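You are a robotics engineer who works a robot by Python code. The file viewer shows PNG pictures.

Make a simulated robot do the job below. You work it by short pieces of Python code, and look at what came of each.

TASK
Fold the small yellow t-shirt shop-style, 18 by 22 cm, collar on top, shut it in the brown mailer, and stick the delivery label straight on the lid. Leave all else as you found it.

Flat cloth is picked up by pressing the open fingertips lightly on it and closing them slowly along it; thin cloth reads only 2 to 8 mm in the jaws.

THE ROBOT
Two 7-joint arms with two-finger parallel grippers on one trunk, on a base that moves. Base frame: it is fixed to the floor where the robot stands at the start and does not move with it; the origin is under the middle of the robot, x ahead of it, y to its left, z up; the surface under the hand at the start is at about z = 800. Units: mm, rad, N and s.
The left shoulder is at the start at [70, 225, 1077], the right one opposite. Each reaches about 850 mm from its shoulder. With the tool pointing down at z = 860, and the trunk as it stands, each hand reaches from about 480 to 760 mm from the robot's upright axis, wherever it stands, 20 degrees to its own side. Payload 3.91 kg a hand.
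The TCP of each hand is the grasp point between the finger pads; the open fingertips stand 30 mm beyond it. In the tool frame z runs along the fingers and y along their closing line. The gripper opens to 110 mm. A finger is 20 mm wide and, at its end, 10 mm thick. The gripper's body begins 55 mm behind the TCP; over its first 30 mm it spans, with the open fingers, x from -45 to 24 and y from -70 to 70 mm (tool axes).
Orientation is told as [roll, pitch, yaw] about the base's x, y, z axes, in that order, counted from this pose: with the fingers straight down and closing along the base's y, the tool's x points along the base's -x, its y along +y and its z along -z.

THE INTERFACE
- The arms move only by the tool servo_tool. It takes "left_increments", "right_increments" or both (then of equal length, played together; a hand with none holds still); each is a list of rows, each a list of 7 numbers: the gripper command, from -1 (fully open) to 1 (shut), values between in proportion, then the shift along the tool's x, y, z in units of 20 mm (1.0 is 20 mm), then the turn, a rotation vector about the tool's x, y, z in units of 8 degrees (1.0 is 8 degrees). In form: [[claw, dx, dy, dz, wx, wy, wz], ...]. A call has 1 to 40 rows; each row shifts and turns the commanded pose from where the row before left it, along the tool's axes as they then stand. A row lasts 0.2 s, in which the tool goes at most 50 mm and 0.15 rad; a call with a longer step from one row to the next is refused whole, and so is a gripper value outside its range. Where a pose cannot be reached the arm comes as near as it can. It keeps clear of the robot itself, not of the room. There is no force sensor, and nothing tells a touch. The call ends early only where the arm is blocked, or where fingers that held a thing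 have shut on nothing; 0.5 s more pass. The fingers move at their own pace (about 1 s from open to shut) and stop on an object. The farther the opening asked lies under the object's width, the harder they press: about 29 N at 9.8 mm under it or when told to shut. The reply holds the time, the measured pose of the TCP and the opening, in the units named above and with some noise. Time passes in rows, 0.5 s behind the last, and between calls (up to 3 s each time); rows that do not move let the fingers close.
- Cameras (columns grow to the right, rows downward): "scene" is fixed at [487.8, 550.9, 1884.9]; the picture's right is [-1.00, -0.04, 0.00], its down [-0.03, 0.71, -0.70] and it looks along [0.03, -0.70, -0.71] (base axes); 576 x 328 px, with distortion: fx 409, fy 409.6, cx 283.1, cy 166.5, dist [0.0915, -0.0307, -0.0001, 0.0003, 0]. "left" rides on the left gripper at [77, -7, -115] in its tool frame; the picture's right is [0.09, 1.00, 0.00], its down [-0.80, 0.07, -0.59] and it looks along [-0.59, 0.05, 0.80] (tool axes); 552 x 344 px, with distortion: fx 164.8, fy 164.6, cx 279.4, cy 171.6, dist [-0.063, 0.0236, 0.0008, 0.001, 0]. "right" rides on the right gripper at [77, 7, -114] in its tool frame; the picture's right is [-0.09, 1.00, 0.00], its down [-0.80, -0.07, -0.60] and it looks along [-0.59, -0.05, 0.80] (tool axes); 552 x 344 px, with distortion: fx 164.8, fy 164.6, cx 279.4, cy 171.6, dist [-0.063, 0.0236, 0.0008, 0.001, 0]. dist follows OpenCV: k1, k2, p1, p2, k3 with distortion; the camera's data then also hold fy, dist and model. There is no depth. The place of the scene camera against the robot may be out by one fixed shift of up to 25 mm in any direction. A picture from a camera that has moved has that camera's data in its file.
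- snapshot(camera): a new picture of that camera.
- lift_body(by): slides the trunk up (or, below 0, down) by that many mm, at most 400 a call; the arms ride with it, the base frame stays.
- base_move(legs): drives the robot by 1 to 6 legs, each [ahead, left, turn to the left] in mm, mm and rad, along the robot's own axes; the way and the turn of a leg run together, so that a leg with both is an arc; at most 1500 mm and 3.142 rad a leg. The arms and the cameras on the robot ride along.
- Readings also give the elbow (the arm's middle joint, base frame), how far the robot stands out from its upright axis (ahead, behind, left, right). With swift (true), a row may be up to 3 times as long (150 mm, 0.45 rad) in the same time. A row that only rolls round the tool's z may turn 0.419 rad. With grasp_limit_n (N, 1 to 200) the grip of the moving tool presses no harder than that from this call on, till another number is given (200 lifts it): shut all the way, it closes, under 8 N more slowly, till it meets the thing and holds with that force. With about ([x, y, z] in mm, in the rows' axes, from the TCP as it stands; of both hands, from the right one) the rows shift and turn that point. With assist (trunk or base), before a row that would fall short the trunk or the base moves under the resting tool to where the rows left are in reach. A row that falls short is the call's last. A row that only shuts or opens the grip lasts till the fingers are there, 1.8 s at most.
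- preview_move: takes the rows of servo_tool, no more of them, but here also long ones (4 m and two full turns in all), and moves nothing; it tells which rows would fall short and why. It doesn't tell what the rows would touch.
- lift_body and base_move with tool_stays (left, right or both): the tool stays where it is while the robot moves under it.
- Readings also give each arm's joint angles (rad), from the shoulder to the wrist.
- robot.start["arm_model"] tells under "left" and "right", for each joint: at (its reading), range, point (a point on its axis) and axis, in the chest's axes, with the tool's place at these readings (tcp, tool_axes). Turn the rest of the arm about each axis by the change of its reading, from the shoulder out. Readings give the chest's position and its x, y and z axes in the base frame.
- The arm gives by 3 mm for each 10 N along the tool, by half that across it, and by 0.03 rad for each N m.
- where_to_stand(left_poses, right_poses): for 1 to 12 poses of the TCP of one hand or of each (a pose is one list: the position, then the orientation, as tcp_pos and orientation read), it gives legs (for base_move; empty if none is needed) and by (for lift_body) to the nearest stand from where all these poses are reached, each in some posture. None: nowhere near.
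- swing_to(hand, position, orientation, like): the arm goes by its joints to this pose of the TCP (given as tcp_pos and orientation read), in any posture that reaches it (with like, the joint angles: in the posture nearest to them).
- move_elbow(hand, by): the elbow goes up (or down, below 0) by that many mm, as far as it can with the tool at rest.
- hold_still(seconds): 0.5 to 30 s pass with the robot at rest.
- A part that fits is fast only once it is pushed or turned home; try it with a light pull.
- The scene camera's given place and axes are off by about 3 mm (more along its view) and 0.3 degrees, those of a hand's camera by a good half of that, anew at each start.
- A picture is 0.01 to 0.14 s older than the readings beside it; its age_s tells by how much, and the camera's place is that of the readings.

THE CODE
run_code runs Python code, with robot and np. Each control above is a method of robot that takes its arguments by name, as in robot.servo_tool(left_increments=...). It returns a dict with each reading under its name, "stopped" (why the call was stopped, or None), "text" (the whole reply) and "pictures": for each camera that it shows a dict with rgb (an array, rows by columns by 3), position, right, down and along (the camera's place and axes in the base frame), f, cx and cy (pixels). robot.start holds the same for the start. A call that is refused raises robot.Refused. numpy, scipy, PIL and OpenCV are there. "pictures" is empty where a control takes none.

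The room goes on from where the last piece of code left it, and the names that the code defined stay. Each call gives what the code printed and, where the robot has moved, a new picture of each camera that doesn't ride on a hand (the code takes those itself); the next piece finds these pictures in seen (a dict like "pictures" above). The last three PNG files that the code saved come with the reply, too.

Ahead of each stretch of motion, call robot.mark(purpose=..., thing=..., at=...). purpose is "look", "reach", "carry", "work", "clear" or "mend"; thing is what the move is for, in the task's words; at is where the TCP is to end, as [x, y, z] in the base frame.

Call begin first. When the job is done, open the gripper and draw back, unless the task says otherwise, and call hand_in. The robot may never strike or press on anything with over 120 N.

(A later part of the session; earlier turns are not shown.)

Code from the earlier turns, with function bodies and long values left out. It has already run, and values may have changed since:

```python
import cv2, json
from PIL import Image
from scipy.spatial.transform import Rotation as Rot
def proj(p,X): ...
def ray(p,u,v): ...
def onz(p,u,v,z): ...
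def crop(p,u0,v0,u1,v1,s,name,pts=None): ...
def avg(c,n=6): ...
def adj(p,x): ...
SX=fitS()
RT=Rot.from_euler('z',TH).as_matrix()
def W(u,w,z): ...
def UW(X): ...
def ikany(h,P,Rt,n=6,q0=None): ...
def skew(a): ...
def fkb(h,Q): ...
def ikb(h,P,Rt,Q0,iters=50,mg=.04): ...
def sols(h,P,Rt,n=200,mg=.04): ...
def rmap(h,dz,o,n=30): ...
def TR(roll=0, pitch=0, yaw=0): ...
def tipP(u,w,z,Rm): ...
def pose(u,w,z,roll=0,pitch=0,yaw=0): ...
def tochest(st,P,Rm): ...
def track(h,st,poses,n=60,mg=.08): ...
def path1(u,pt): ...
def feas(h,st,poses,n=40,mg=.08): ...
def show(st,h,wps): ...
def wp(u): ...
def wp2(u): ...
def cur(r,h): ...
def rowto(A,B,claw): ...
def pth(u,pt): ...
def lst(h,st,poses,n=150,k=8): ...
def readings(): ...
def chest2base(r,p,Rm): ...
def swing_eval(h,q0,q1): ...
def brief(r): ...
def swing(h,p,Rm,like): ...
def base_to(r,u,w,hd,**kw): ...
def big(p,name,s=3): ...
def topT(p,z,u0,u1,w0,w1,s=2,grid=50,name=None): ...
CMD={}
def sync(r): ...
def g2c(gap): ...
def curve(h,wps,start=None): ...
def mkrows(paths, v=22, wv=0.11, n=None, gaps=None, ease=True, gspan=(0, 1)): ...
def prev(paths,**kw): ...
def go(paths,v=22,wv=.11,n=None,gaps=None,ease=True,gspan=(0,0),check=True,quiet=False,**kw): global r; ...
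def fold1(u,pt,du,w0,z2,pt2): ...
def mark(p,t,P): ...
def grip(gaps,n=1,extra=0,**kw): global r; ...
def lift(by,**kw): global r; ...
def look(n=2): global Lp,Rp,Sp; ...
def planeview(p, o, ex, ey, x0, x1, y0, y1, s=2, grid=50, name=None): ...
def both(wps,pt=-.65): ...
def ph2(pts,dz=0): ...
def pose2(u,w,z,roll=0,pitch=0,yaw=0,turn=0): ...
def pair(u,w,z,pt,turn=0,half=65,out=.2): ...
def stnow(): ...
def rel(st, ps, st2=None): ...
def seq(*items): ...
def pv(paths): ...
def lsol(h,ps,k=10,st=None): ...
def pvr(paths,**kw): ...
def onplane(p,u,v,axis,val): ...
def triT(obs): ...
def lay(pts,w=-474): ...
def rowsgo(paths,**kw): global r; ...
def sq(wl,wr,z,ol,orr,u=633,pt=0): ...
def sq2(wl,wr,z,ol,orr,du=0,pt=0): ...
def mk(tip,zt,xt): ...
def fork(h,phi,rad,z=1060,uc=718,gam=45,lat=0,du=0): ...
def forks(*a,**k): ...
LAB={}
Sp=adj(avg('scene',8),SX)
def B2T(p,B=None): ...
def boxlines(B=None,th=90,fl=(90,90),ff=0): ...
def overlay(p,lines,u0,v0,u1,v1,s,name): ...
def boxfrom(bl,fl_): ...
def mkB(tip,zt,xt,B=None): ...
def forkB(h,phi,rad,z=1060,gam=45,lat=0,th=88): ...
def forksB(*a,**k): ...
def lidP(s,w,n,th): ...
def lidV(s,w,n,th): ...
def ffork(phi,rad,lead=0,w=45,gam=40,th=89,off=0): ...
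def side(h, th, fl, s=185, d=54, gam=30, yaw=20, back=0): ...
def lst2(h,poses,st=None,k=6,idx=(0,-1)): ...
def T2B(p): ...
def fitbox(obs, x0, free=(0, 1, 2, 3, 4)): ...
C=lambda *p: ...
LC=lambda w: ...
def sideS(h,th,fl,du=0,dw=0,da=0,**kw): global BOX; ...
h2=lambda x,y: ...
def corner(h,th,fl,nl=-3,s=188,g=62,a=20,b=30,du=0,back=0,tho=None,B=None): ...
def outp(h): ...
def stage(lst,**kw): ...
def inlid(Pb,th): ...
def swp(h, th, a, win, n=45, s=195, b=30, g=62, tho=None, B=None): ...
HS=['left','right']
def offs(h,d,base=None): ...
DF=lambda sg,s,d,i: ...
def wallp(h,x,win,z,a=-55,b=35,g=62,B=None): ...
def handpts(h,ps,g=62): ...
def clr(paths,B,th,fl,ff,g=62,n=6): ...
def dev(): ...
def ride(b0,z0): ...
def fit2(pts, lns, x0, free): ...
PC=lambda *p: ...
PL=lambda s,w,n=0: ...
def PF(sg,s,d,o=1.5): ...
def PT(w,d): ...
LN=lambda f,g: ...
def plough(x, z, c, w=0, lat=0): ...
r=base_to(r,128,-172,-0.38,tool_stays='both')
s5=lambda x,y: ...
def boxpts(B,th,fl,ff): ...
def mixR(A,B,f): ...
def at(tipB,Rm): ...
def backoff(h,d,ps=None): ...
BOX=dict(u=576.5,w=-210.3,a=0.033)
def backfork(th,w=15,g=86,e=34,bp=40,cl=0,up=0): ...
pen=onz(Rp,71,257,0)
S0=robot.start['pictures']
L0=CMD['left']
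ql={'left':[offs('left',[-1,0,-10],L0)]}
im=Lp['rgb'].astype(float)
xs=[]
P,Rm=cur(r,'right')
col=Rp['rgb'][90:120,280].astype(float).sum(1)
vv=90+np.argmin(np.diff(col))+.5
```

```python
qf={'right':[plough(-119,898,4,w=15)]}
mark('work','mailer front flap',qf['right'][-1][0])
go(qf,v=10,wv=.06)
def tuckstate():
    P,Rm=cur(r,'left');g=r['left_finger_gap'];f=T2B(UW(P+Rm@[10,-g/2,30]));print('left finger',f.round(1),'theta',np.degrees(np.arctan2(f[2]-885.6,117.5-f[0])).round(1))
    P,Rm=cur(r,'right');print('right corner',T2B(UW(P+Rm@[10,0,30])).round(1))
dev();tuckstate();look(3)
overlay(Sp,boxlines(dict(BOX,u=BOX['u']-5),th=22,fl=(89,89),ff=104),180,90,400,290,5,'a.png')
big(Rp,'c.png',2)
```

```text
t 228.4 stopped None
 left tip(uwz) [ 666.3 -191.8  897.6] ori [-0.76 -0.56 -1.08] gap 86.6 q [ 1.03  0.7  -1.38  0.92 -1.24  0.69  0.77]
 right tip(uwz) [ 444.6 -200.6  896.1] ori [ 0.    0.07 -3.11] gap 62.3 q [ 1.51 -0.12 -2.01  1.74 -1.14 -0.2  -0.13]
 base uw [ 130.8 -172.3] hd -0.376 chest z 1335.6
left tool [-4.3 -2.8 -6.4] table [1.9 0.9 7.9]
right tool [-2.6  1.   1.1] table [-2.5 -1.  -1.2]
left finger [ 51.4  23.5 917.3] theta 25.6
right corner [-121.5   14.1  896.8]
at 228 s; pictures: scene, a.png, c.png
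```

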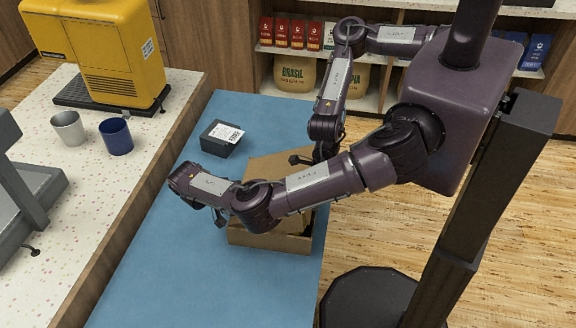

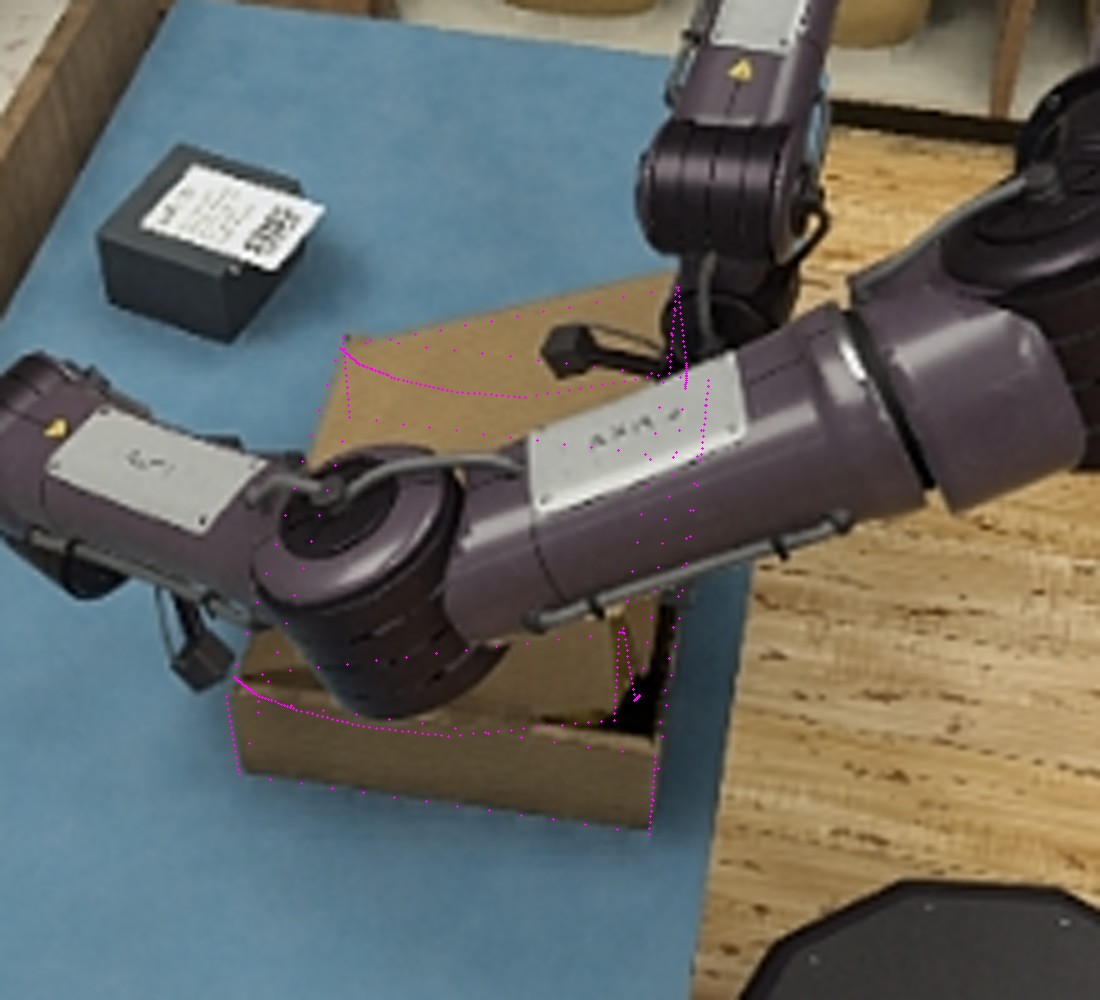

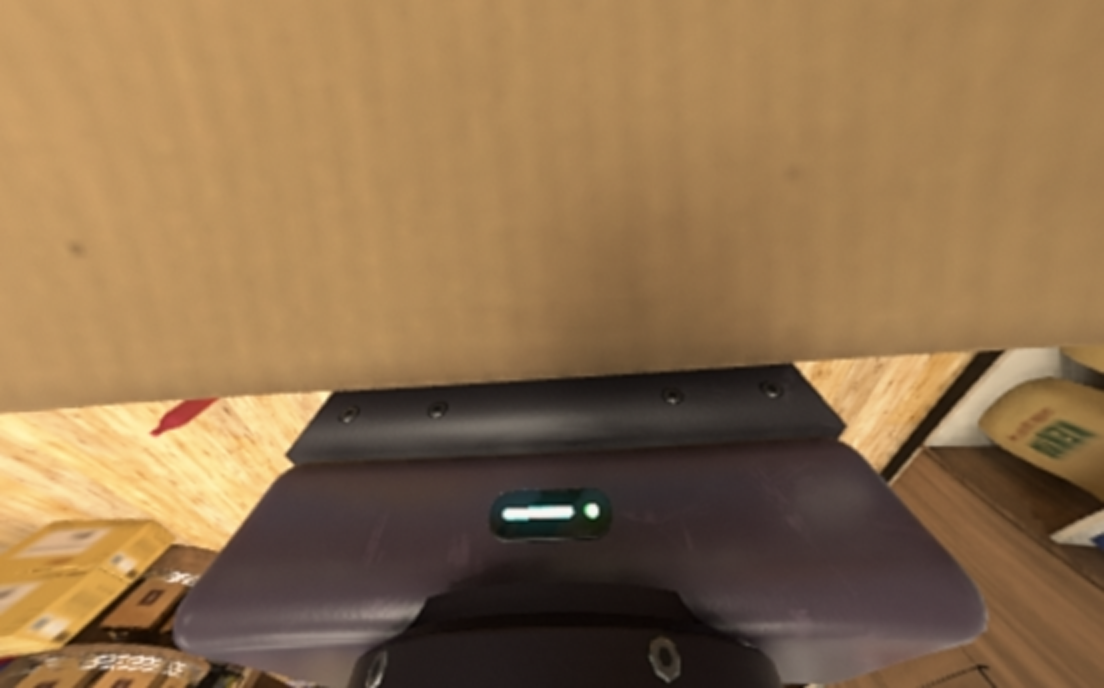

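```python
def devavg(n=10):
    A={h:[] for h in HS}
    for i in range(n):
        q_=robot.snapshot(camera='scene')
        for h in HS:
            P,Rm=cur(q_,h);Pc,Rc=CMD[h];A[h].append(np.r_[UW(P)-UW(Pc),RT.T@Rot.from_matrix(Rm@Rc.T).as_rotvec()*1000])
    for h in HS: print(h,np.mean(A[h],0).round(2),np.std(A[h],0).round(2))
try: devavg()
except Exception as e: print(e)
Sp=adj(avg('scene',8),SX)
im=Sp['rgb'].copy();g_=(255*(im/255.)**.55).astype(np.uint8)
crop(dict(Sp,rgb=g_),280,200,330,260,16,'a.png')
crop(Rp,120,160,440,240,3,'c.png')
col=Rp['rgb'][170:200,280].astype(float).sum(1);vv=170+np.argmin(np.diff(col))+.5;print(vv)
for z in (980,985,990,995): print(T2B(UW(onz(Rp,280,vv,z))).round(1))
```

```text
'left_tcp_pos'
188.5
[-116.9   11.4  980. ]
[-112.9   11.1  985. ]
[-109.    10.7  990. ]
[-105.1   10.3  995. ]
at 228 s; pictures: a.png, c.png
```

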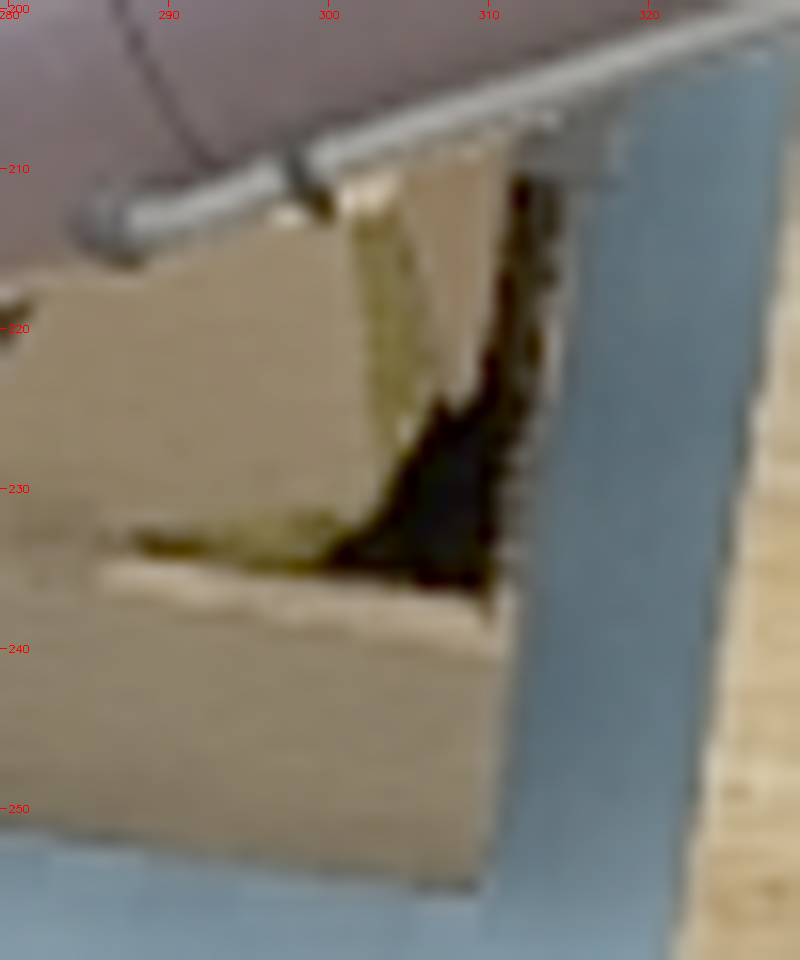

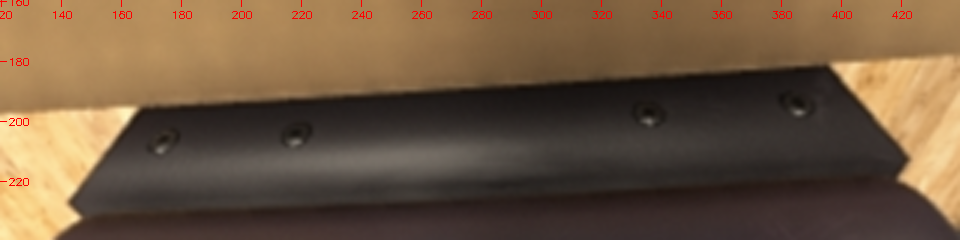

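```python
qf={'right':[plough(-119.5,922,5,w=15),plough(-117,932,11,w=15),plough(-115,939,18,w=15)]}
mark('work','mailer front flap',qf['right'][-1][0])
go(qf,v=8,wv=.06)
dev();tuckstate();look(3)
Sp=adj(avg('scene',6),SX)
g_=(255*(Sp['rgb']/255.)**.6).astype(np.uint8)
crop(dict(Sp,rgb=g_),260,130,340,260,8,'a.png')
big(Rp,'c.png',2)
```

```text
t 230.5 stopped None
 left tip(uwz) [ 666.3 -191.9  891.7] ori [-0.73 -0.57 -1.1 ] gap 85.9 q [ 1.02  0.71 -1.36  0.95 -1.21  0.66  0.78]
 right tip(uwz) [ 448.1 -200.5  936.1] ori [ 0.   0.3 -3.1] gap 62.3 q [ 1.59 -0.12 -1.99  1.95 -1.19 -0.44  0.06]
 base uw [ 130.8 -172.3] hd -0.376 chest z 1335.5
left tool [-1.4 -0.2 -2.6] table [1.4 0.6 2.5]
right tool [-3.   1.  -1.2] table [-3.2 -1.1  0.3]
left finger [ 51.2  23.3 910.4] theta 20.5
right corner [-118.4   14.   939.1]
at 230 s; pictures: scene, a.png, c.png
```

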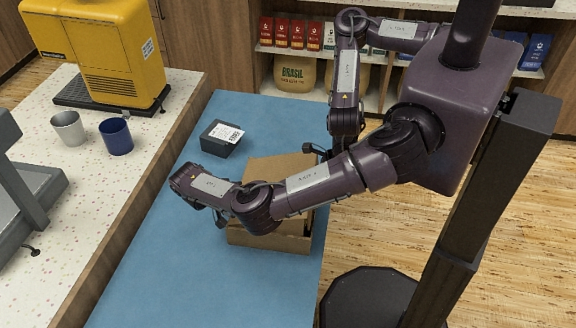

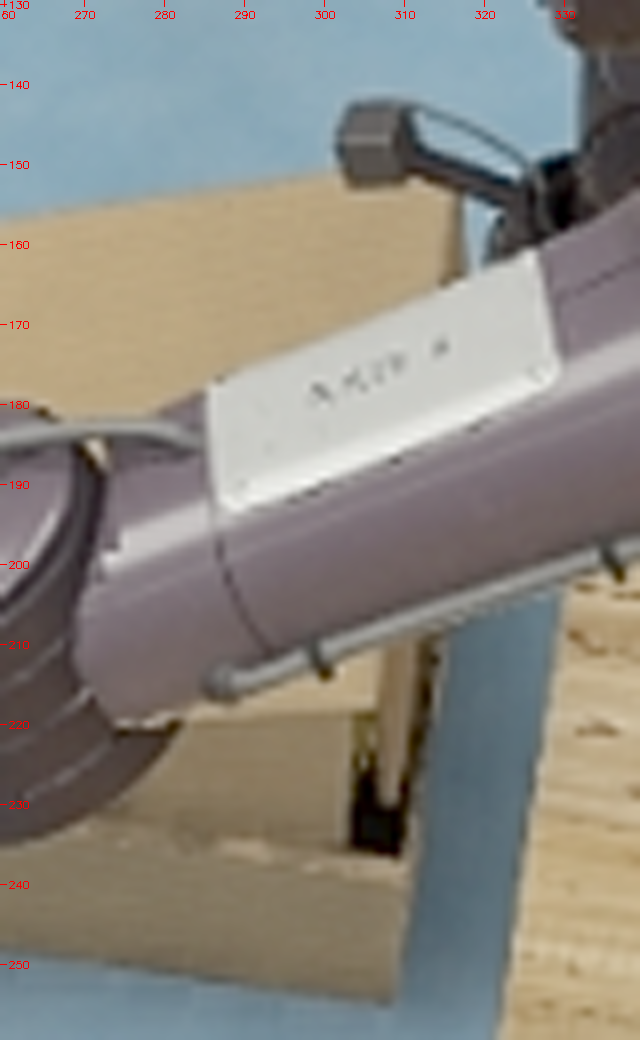

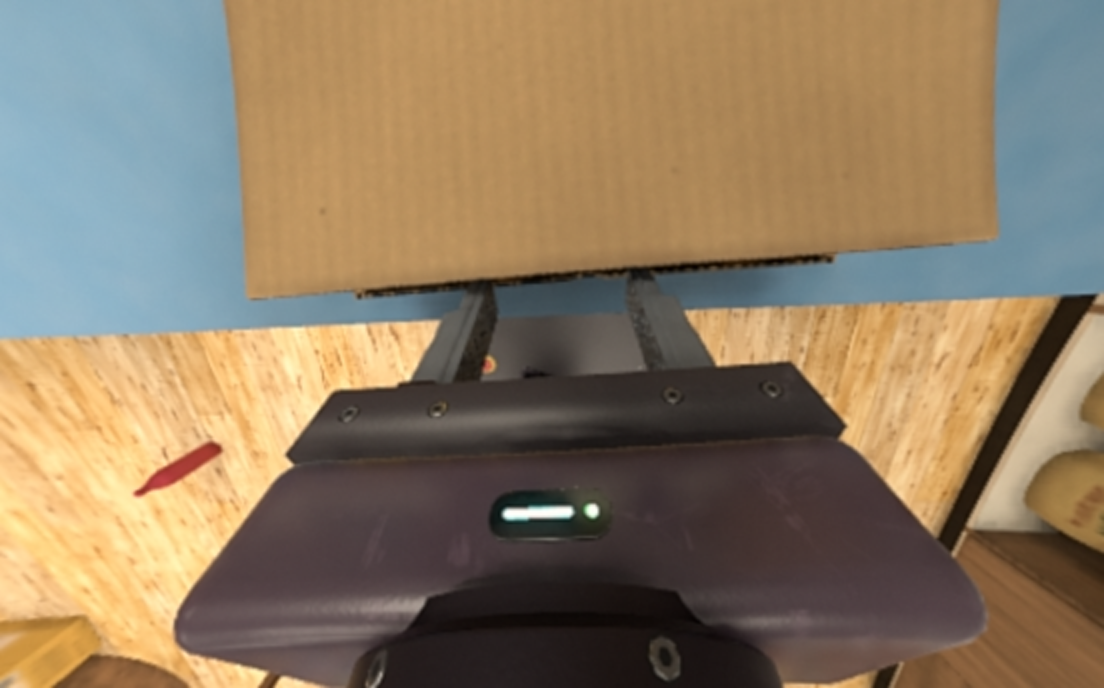

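```python
col=Rp['rgb'][125:145,370].astype(float).sum(1);print(col.round(0))
for v in (129,130,131,132,133,134): print(v,T2B(UW(onz(Rp,370,v,882))).round(1))
L1=CMD['left']
qf={'right':[plough(-117.6,920,18,w=15),plough(-120.5,903,18,w=15)],'left':[offs('left',[-1.3,0,-5],L1),offs('left',[-2.5,0,-10],L1)]}
mark('work','mailer front flap and lid',qf['right'][-1][0])
go(qf,v=7,wv=.06)
dev();tuckstate();look(3)
g_=(255*(Sp['rgb']/255.)**.6).astype(np.uint8)
crop(dict(Sp,rgb=g_),260,130,340,260,8,'a.png')
big(Rp,'c.png',2)
```

```text
[374. 372. 369. 340. 253. 136.  88. 134. 178. 218. 246. 259. 259. 257. 258. 260. 263. 264. 265. 269.]
129 [-123.3 -101.1  882. ]
130 [-124.6 -101.2  882. ]
131 [-125.8 -101.3  882. ]
132 [-127.1 -101.4  882. ]
133 [-128.4 -101.5  882. ]
134 [-129.7 -101.6  882. ]
t 232.3 stopped None
 left tip(uwz) [ 666.7 -191.8  884.3] ori [-0.72 -0.58 -1.1 ] gap 86.6 q [ 1.01  0.7  -1.36  0.94 -1.19  0.65  0.76]
 right tip(uwz) [ 443.9 -200.2  900. ] ori [ 0.    0.31 -3.1 ] gap 62.3 q [ 1.52 -0.15 -2.07  1.89 -1.12 -0.51  0.02]
 base uw [ 130.9 -172.3] hd -0.376 chest z 1335.6
left tool [-3.6  0.5 -5.5] table [4.1 0.9 5.1]
right tool [-1.8  0.5 -0.8] table [-2.  -0.5  0.2]
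left finger [ 51.1  23.3 902.7] theta 14.5
right corner [-122.7   14.5  903. ]
at 232 s; pictures: scene, a.png, c.png
```

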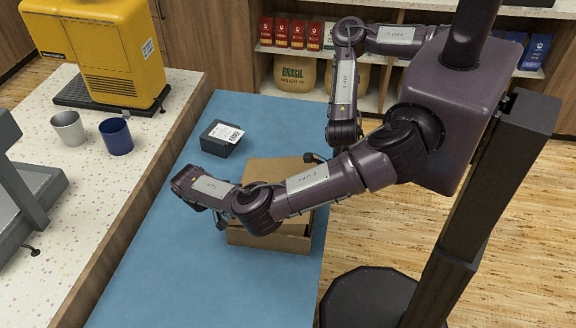

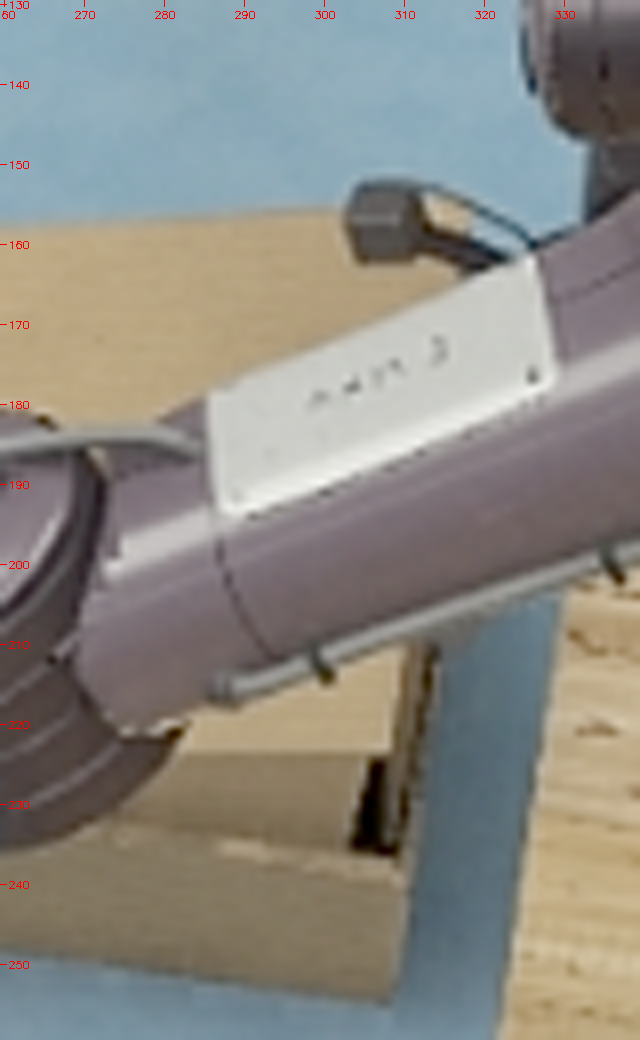

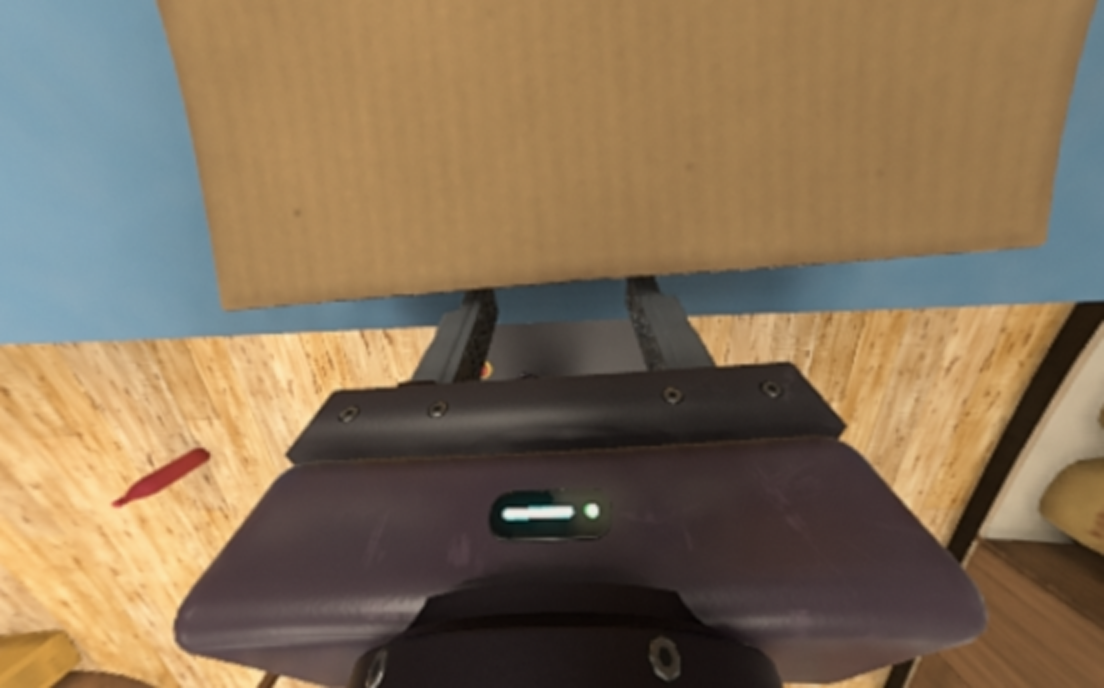

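```python
for z in (935,940,945): 
    a_=T2B(UW(onz(Rp,110.5,153.5,z)));b_=T2B(UW(onz(Rp,521.5,121.5,z)));print(z,a_.round(1),b_.round(1),np.linalg.norm(a_-b_).round(1))
qf={'right':[plough(-131,910,18,w=14),plough(-134,945,12,w=8),plough(-122,961,5,w=3),plough(-98,957,0,w=0),plough(-96,935,0,w=0),plough(-100,910,0,w=0),plough(-101,887,0,w=0)]}
clr({'right':qf['right'][:4]},dict(BOX,u=BOX['u']-6),13.8,89,104)
mark('work','mailer lid',qf['right'][-1][0])
go(qf,v=11,wv=.08)
dev();tuckstate();look(3)
overlay(Sp,boxlines(dict(BOX,u=BOX['u']-5),th=0,fl=(89,89),ff=90),180,90,400,290,5,'a.png')
big(Lp,'b.png',2);big(Rp,'c.png',2)
```

```text
935 [-119.8  153.6  935. ] [-120.4 -161.7  935. ] 315.3
940 [-119.2  147.8  940. ] [-119.7 -155.   940. ] 302.8
945 [-118.5  142.   945. ] [-119.  -148.2  945. ] 290.3
right [ 1  2  4  6  8 10 11 11 12 13 13 12 12 12 14 17 16 16 16 13 13]
t 236.3 stopped None
 left tip(uwz) [ 663.  -191.3  879. ] ori [-0.72 -0.56 -1.1 ] gap 85.9 q [ 1.    0.7  -1.36  0.95 -1.2   0.64  0.77]
 right tip(uwz) [ 465.3 -215.   887.3] ori [ 0.   0.  -3.1] gap 61.9 q [ 1.5  -0.11 -2.02  1.64 -1.14 -0.1  -0.25]
 base uw [ 130.8 -172.3] hd -0.376 chest z 1333.8
left tool [ 0.7  0.4 -1. ] table [0.5 1.2 0. ]
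right tool [-0.3  0.9 -0.3] table [-0.3 -0.9  0.3]
left finger [ 47.8  23.9 897.6] theta 9.8
right corner [-101.3   -1.   887.3]
at 236 s; pictures: scene, a.png, b.png, c.png
```

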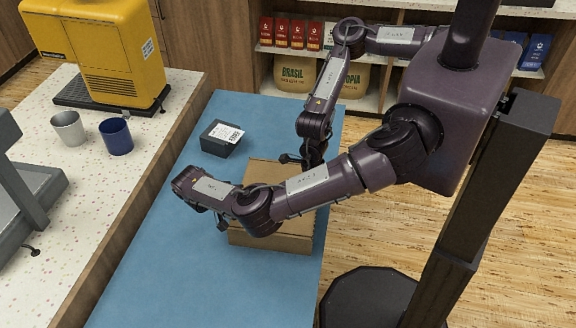

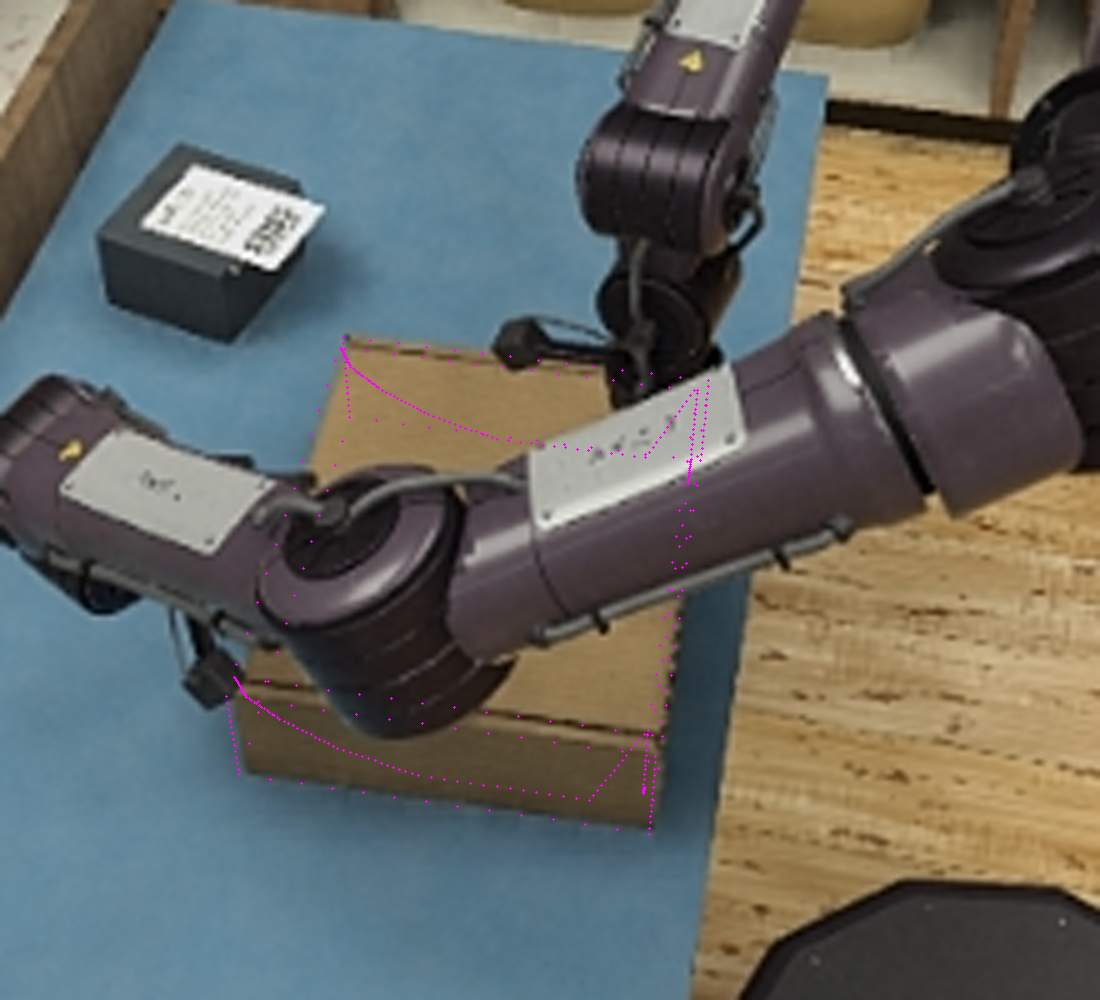

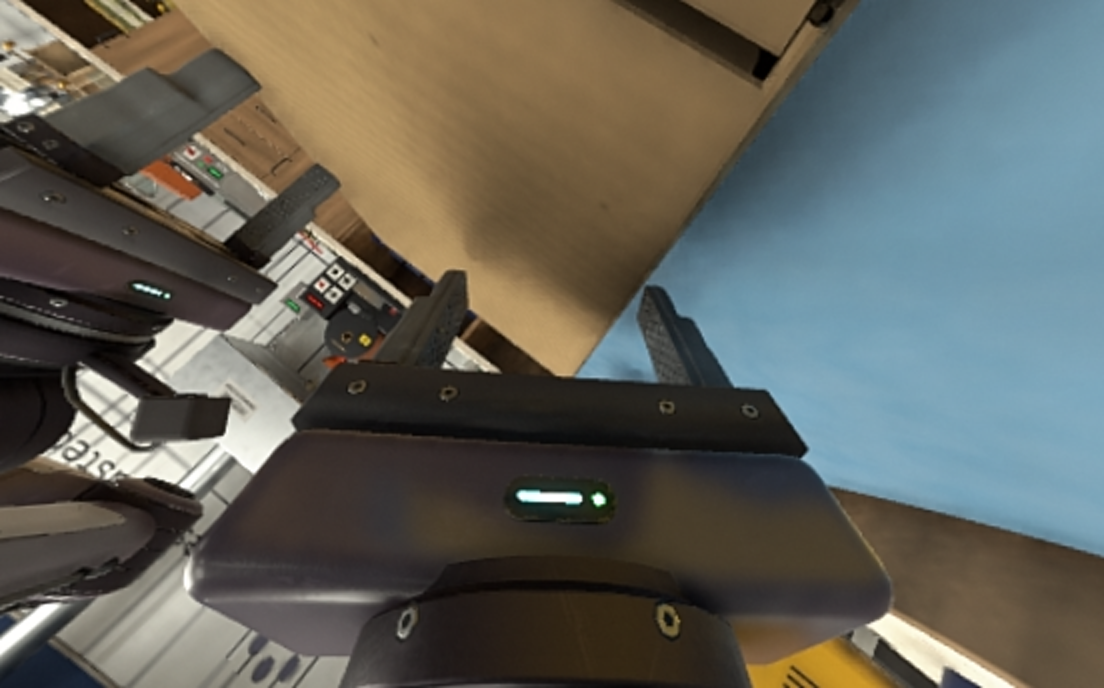

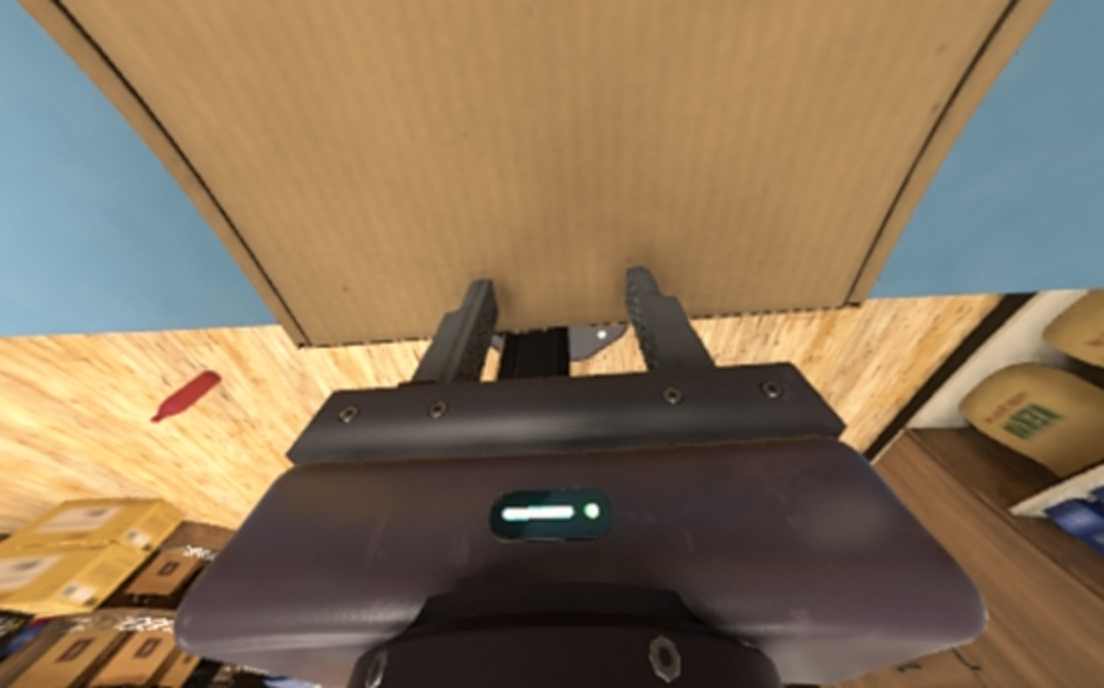

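```python
qf={'right':[plough(-101,882,0,w=0)],'left':[backoff('left',25)]}
mark('work','mailer lid',qf['right'][-1][0])
go(qf,n=4)
dev();tuckstate();look(3)
crop(Lp,0,0,260,200,4,'b.png');big(Rp,'c.png',2)
crop(Sp,220,150,330,260,9,'a.png')
```

```text
t 237.5 stopped None
 left tip(uwz) [ 672.8 -175.2  894.9] ori [-0.72 -0.56 -1.1 ] gap 85.9 q [ 1.04  0.73 -1.38  0.94 -1.24  0.67  0.74]
 right tip(uwz) [ 464.9 -214.7  882.5] ori [ 0.   0.  -3.1] gap 62.3 q [ 1.49 -0.11 -2.03  1.63 -1.13 -0.11 -0.25]
 base uw [ 130.9 -172.3] hd -0.376 chest z 1333.8
left tool [ 0.6  0.2 -0.6] table [ 0.2  0.9 -0. ]
right tool [-0.8  0.7 -0.5] table [-0.7 -0.7  0.5]
left finger [ 58.2  39.7 913.5] theta 25.2
right corner [-101.7   -0.7  882.5]
at 237 s; pictures: scene, b.png, c.png, a.png
```

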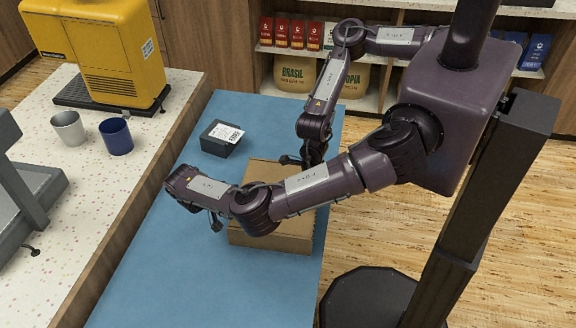

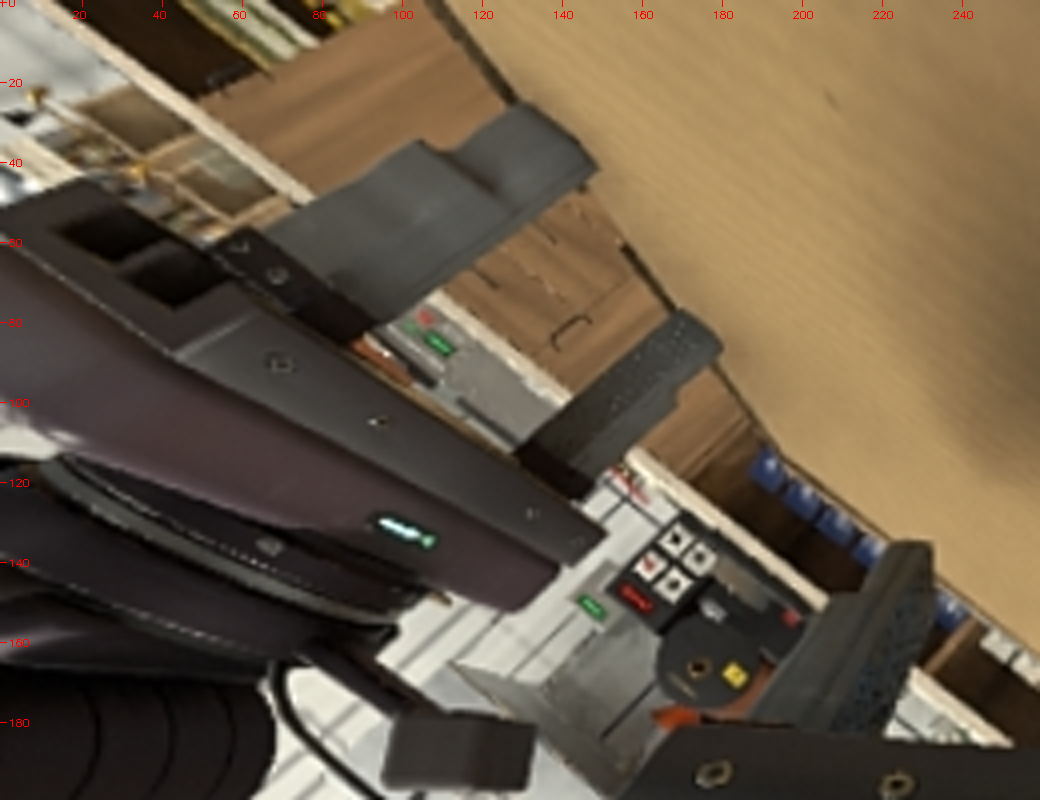

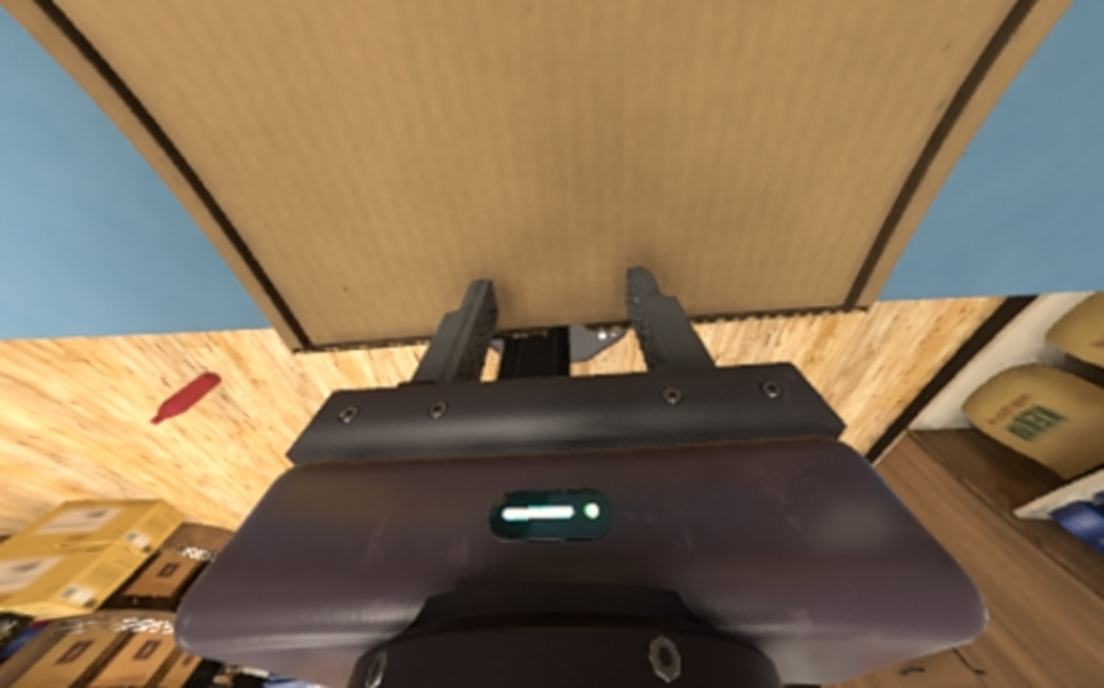

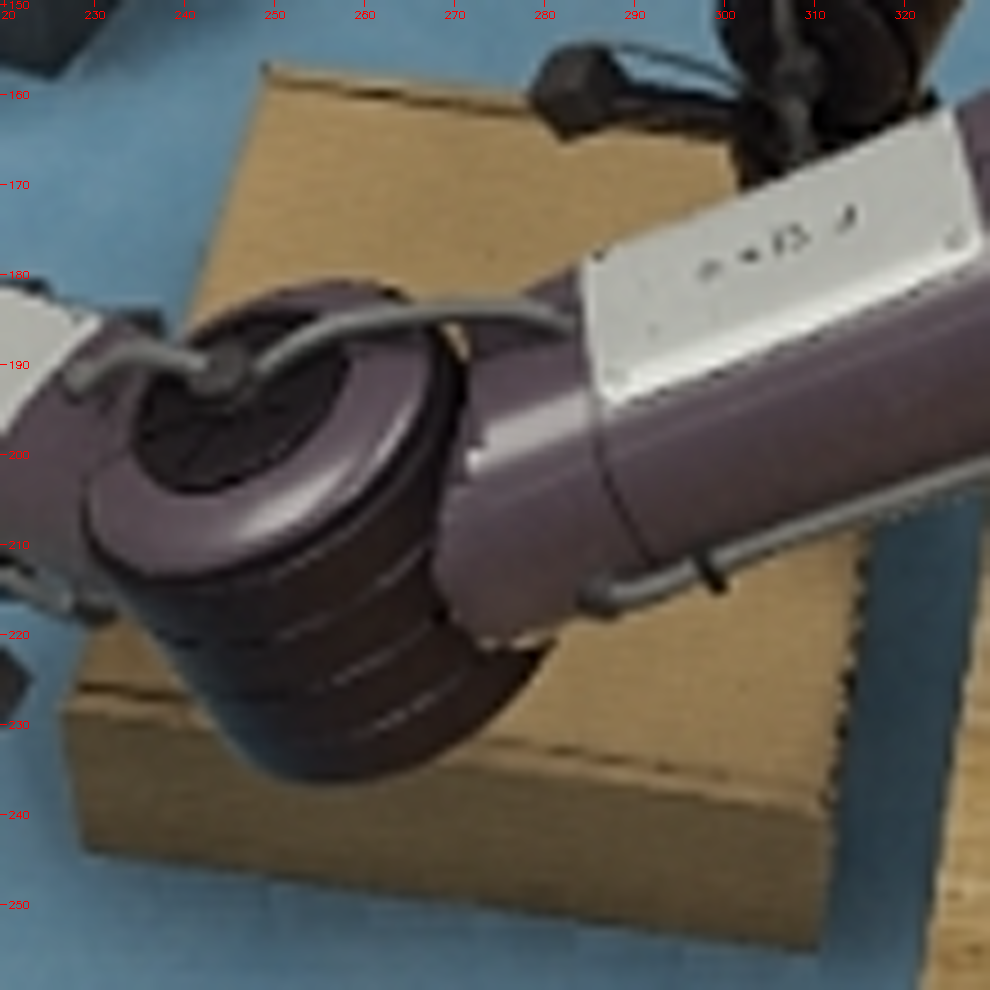

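```python
print(LAB)
LA=np.radians(-13.0);LD=np.array([np.cos(LA),np.sin(LA),0]);LC0=np.array([762.0,-469.3,873.0])
def labp(tip,t,ya,cam=-1):
    d=np.array([np.cos(ya),np.sin(ya),0]);T=np.radians(t);side_=np.array([-np.sin(ya),np.cos(ya),0])
    return mk(tip,d*np.cos(T)-np.array([0,0,1.])*np.sin(T),cam*side_)
pre=labp(LC0-45*LD+[0,0,8],14,LA)
def atT(tip,Rm): return (tipP(*tip,Rm),Rm)
sb=mkB([20,65,1000],[0,-.5,-.87],[0,.87,-.5])
for cam in(-1,1):
    pre=labp(LC0-45*LD+[0,0,8],14,LA,cam)
    up=plough(-100,925,0,w=0)
    qg={'right':[up,atT([520,-330,975],mixR(up,pre,.35)),atT([630,-435,925],mixR(up,pre,.8)),pre]}
    print(cam,pvr(qg,v=30,wv=.14))
    lst2('right',[pre,labp(LC0+20*LD,14,LA,cam),labp([640,-330,960],20,-.1,cam),labp([530,-212,897],24,.03,cam)],k=4)
print(pvr({'left':[sb]},v=25,wv=.12))
```

```text
{'FL': array([ 771.3, -431. ,  872.9]), 'FR': array([ 752.8, -507.6,  872.9]), 'BL': array([ 885.7, -456.6,  872.4]), 'BR': array([ 867.3, -533.8,  873.3]), 'dFLt': array([ 811.6, -418.3,  870.5]), 'dBLt': array([ 916.3, -446. ,  869.6]), 'dBRt': array([ 886.9, -558.3,  871.2]), 'dFRt': array([ 780.9, -534.5,  870.6])}
-1 every row is in reach
   [ 0.05 -0.34  0.03  1.22 -0.07  0.02 -1.94] [-0.68 -0.27 -0.58  1.77  0.17 -0.09 -2.11]
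   [ 0.26  0.17 -0.83  1.18  0.51 -0.13 -1.12] [-0.11  0.21 -1.24  1.71  0.83 -0.34 -1.52]
   [ 0.48  0.31 -1.26  1.15  0.68 -0.31 -0.78] [ 0.25  0.27 -1.65  1.67  1.08 -0.56 -1.27]
   [ 0.8   0.35 -1.83  1.12  0.79 -0.6  -0.34] [ 0.73  0.15 -2.2   1.62  1.33 -0.94 -0.93]
1 every row is in reach
   [ 0.05 -0.34  0.03  1.22 -0.07  0.02  1.2 ] [-0.68 -0.27 -0.58  1.77  0.17 -0.09  1.04]
   [ 0.16  0.06 -0.59  1.2   0.38 -0.06  1.8 ] [-0.31  0.1  -1.01  1.73  0.64 -0.23  1.45]
   [ 1.15  0.22 -2.43  1.15  0.67 -0.93 -2.9 ] [ 1.37 -0.24 -2.51  1.76 -0.34 -1.48 -1.95]
   [ 0.82  0.34 -1.86  1.12  0.79 -0.61  2.82] [ 0.72  0.15 -2.2   1.62  1.33 -0.93  2.21]
every row is in reach
at 237 s; pictures: scene
```

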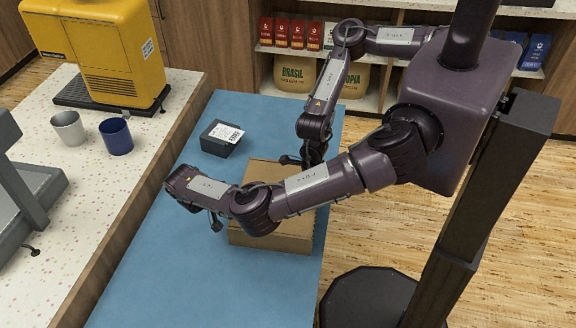

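```python
pre=labp(LC0-45*LD+[0,0,8],14,LA,-1)
up=plough(-100,915,0,w=-3)
w1=atT([490,-260,955],mixR(up,pre,.12))
qg={'right':[up,w1],'left':[offs('left',[-15,10,45]),sb]}
mark('reach','delivery label',pre[0])
go(qg,v=24,wv=.12,gaps={'left':40,'right':34},gspan=(.4,1))
look(3)
overlay(Sp,boxlines(dict(BOX,u=BOX['u']-5),th=0,fl=(89,89),ff=90)[:15],180,90,400,290,5,'a.png')
big(Lp,'b.png',2);big(Rp,'c.png',2)
```

```text
t 240.3 stopped None
 left tip(uwz) [ 593.5 -145.2  999.9] ori [-0.   -0.52 -1.54] gap 39.9 q [ 0.9   1.33 -1.12  2.14 -1.01 -0.01  1.11]
 right tip(uwz) [ 489.5 -260.9  955.2] ori [-0.12  0.13  2.98] gap 33.4 q [ 1.61  0.2  -1.91  1.91 -1.11 -0.19 -0.12]
 base uw [ 130.8 -172.3] hd -0.376 chest z 1333.8
at 240 s; pictures: scene, a.png, b.png, c.png
```

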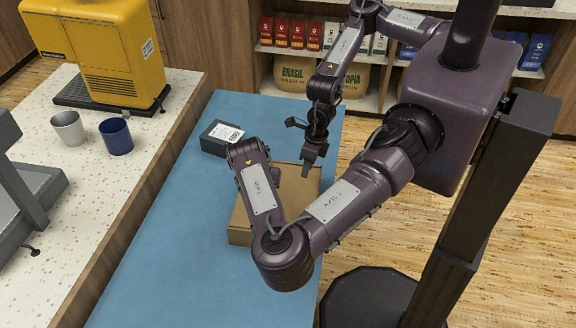

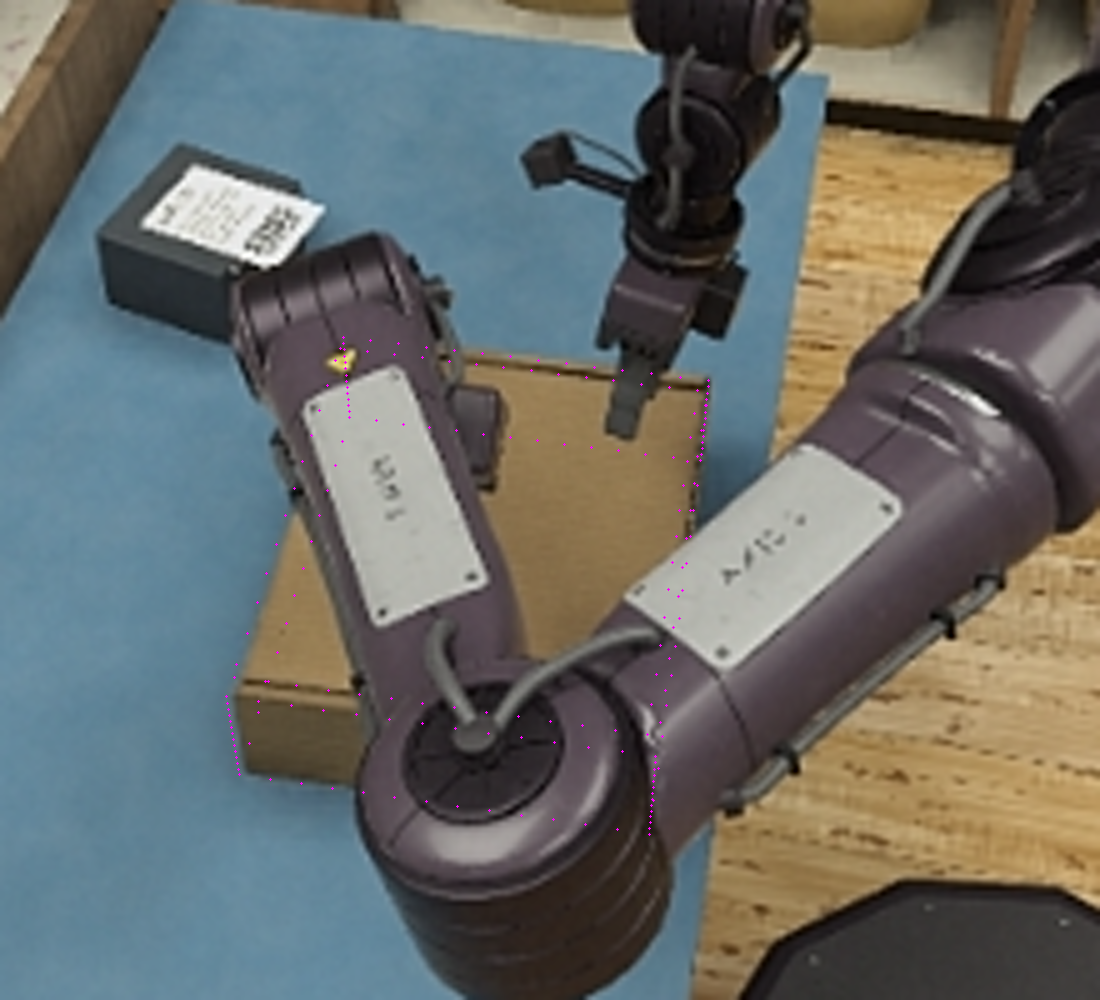

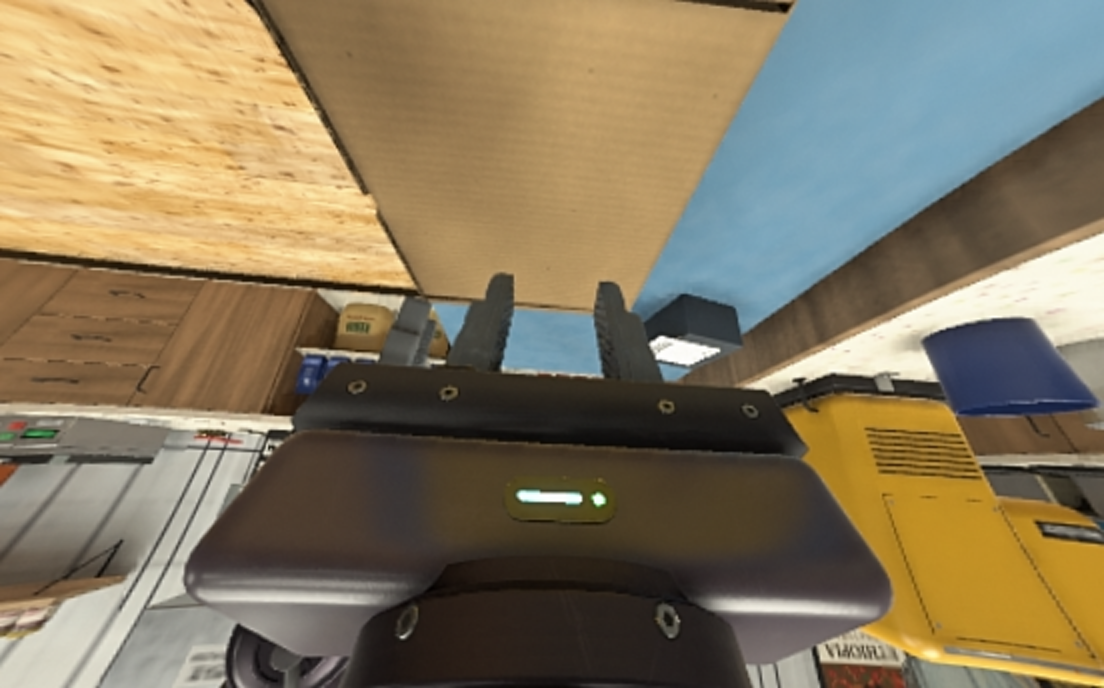

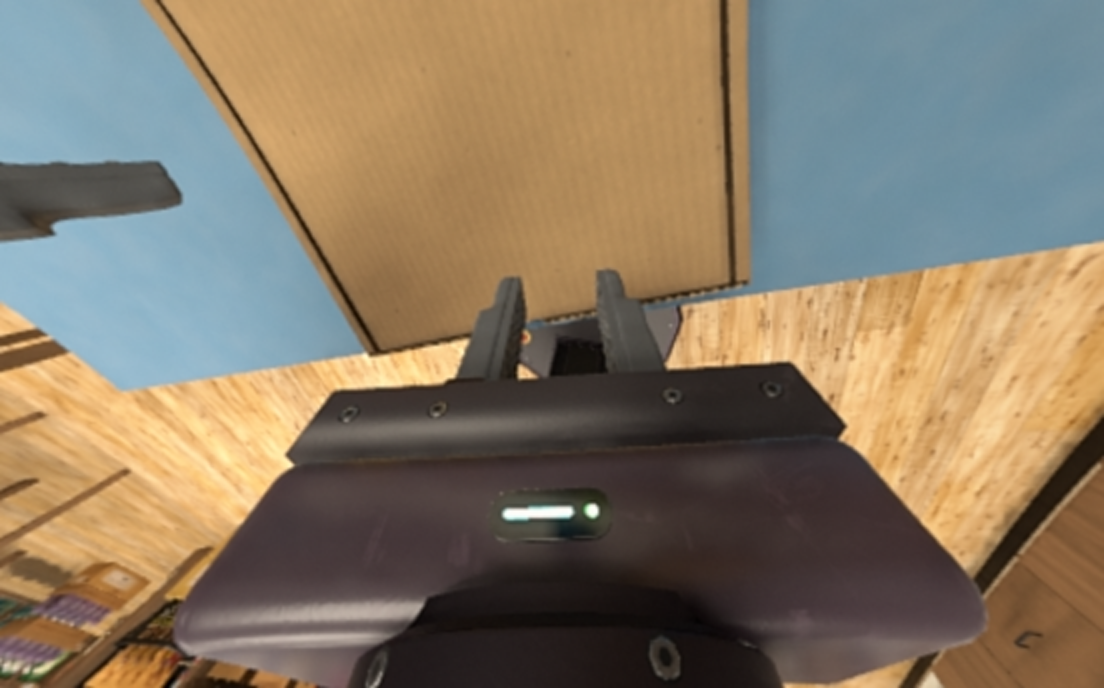

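```python
topT(Lp,884,420,730,-390,-30,s=3,grid=50,name='b.png')
topT(Rp,884,420,730,-390,-30,s=3,grid=50,name='c.png')
Sp=adj(avg('scene',6),SX)
topT(Sp,873,720,940,-580,-390,s=5,grid=20,name='a.png')
```

```text
at 240 s; pictures: b.png, c.png, a.png
```

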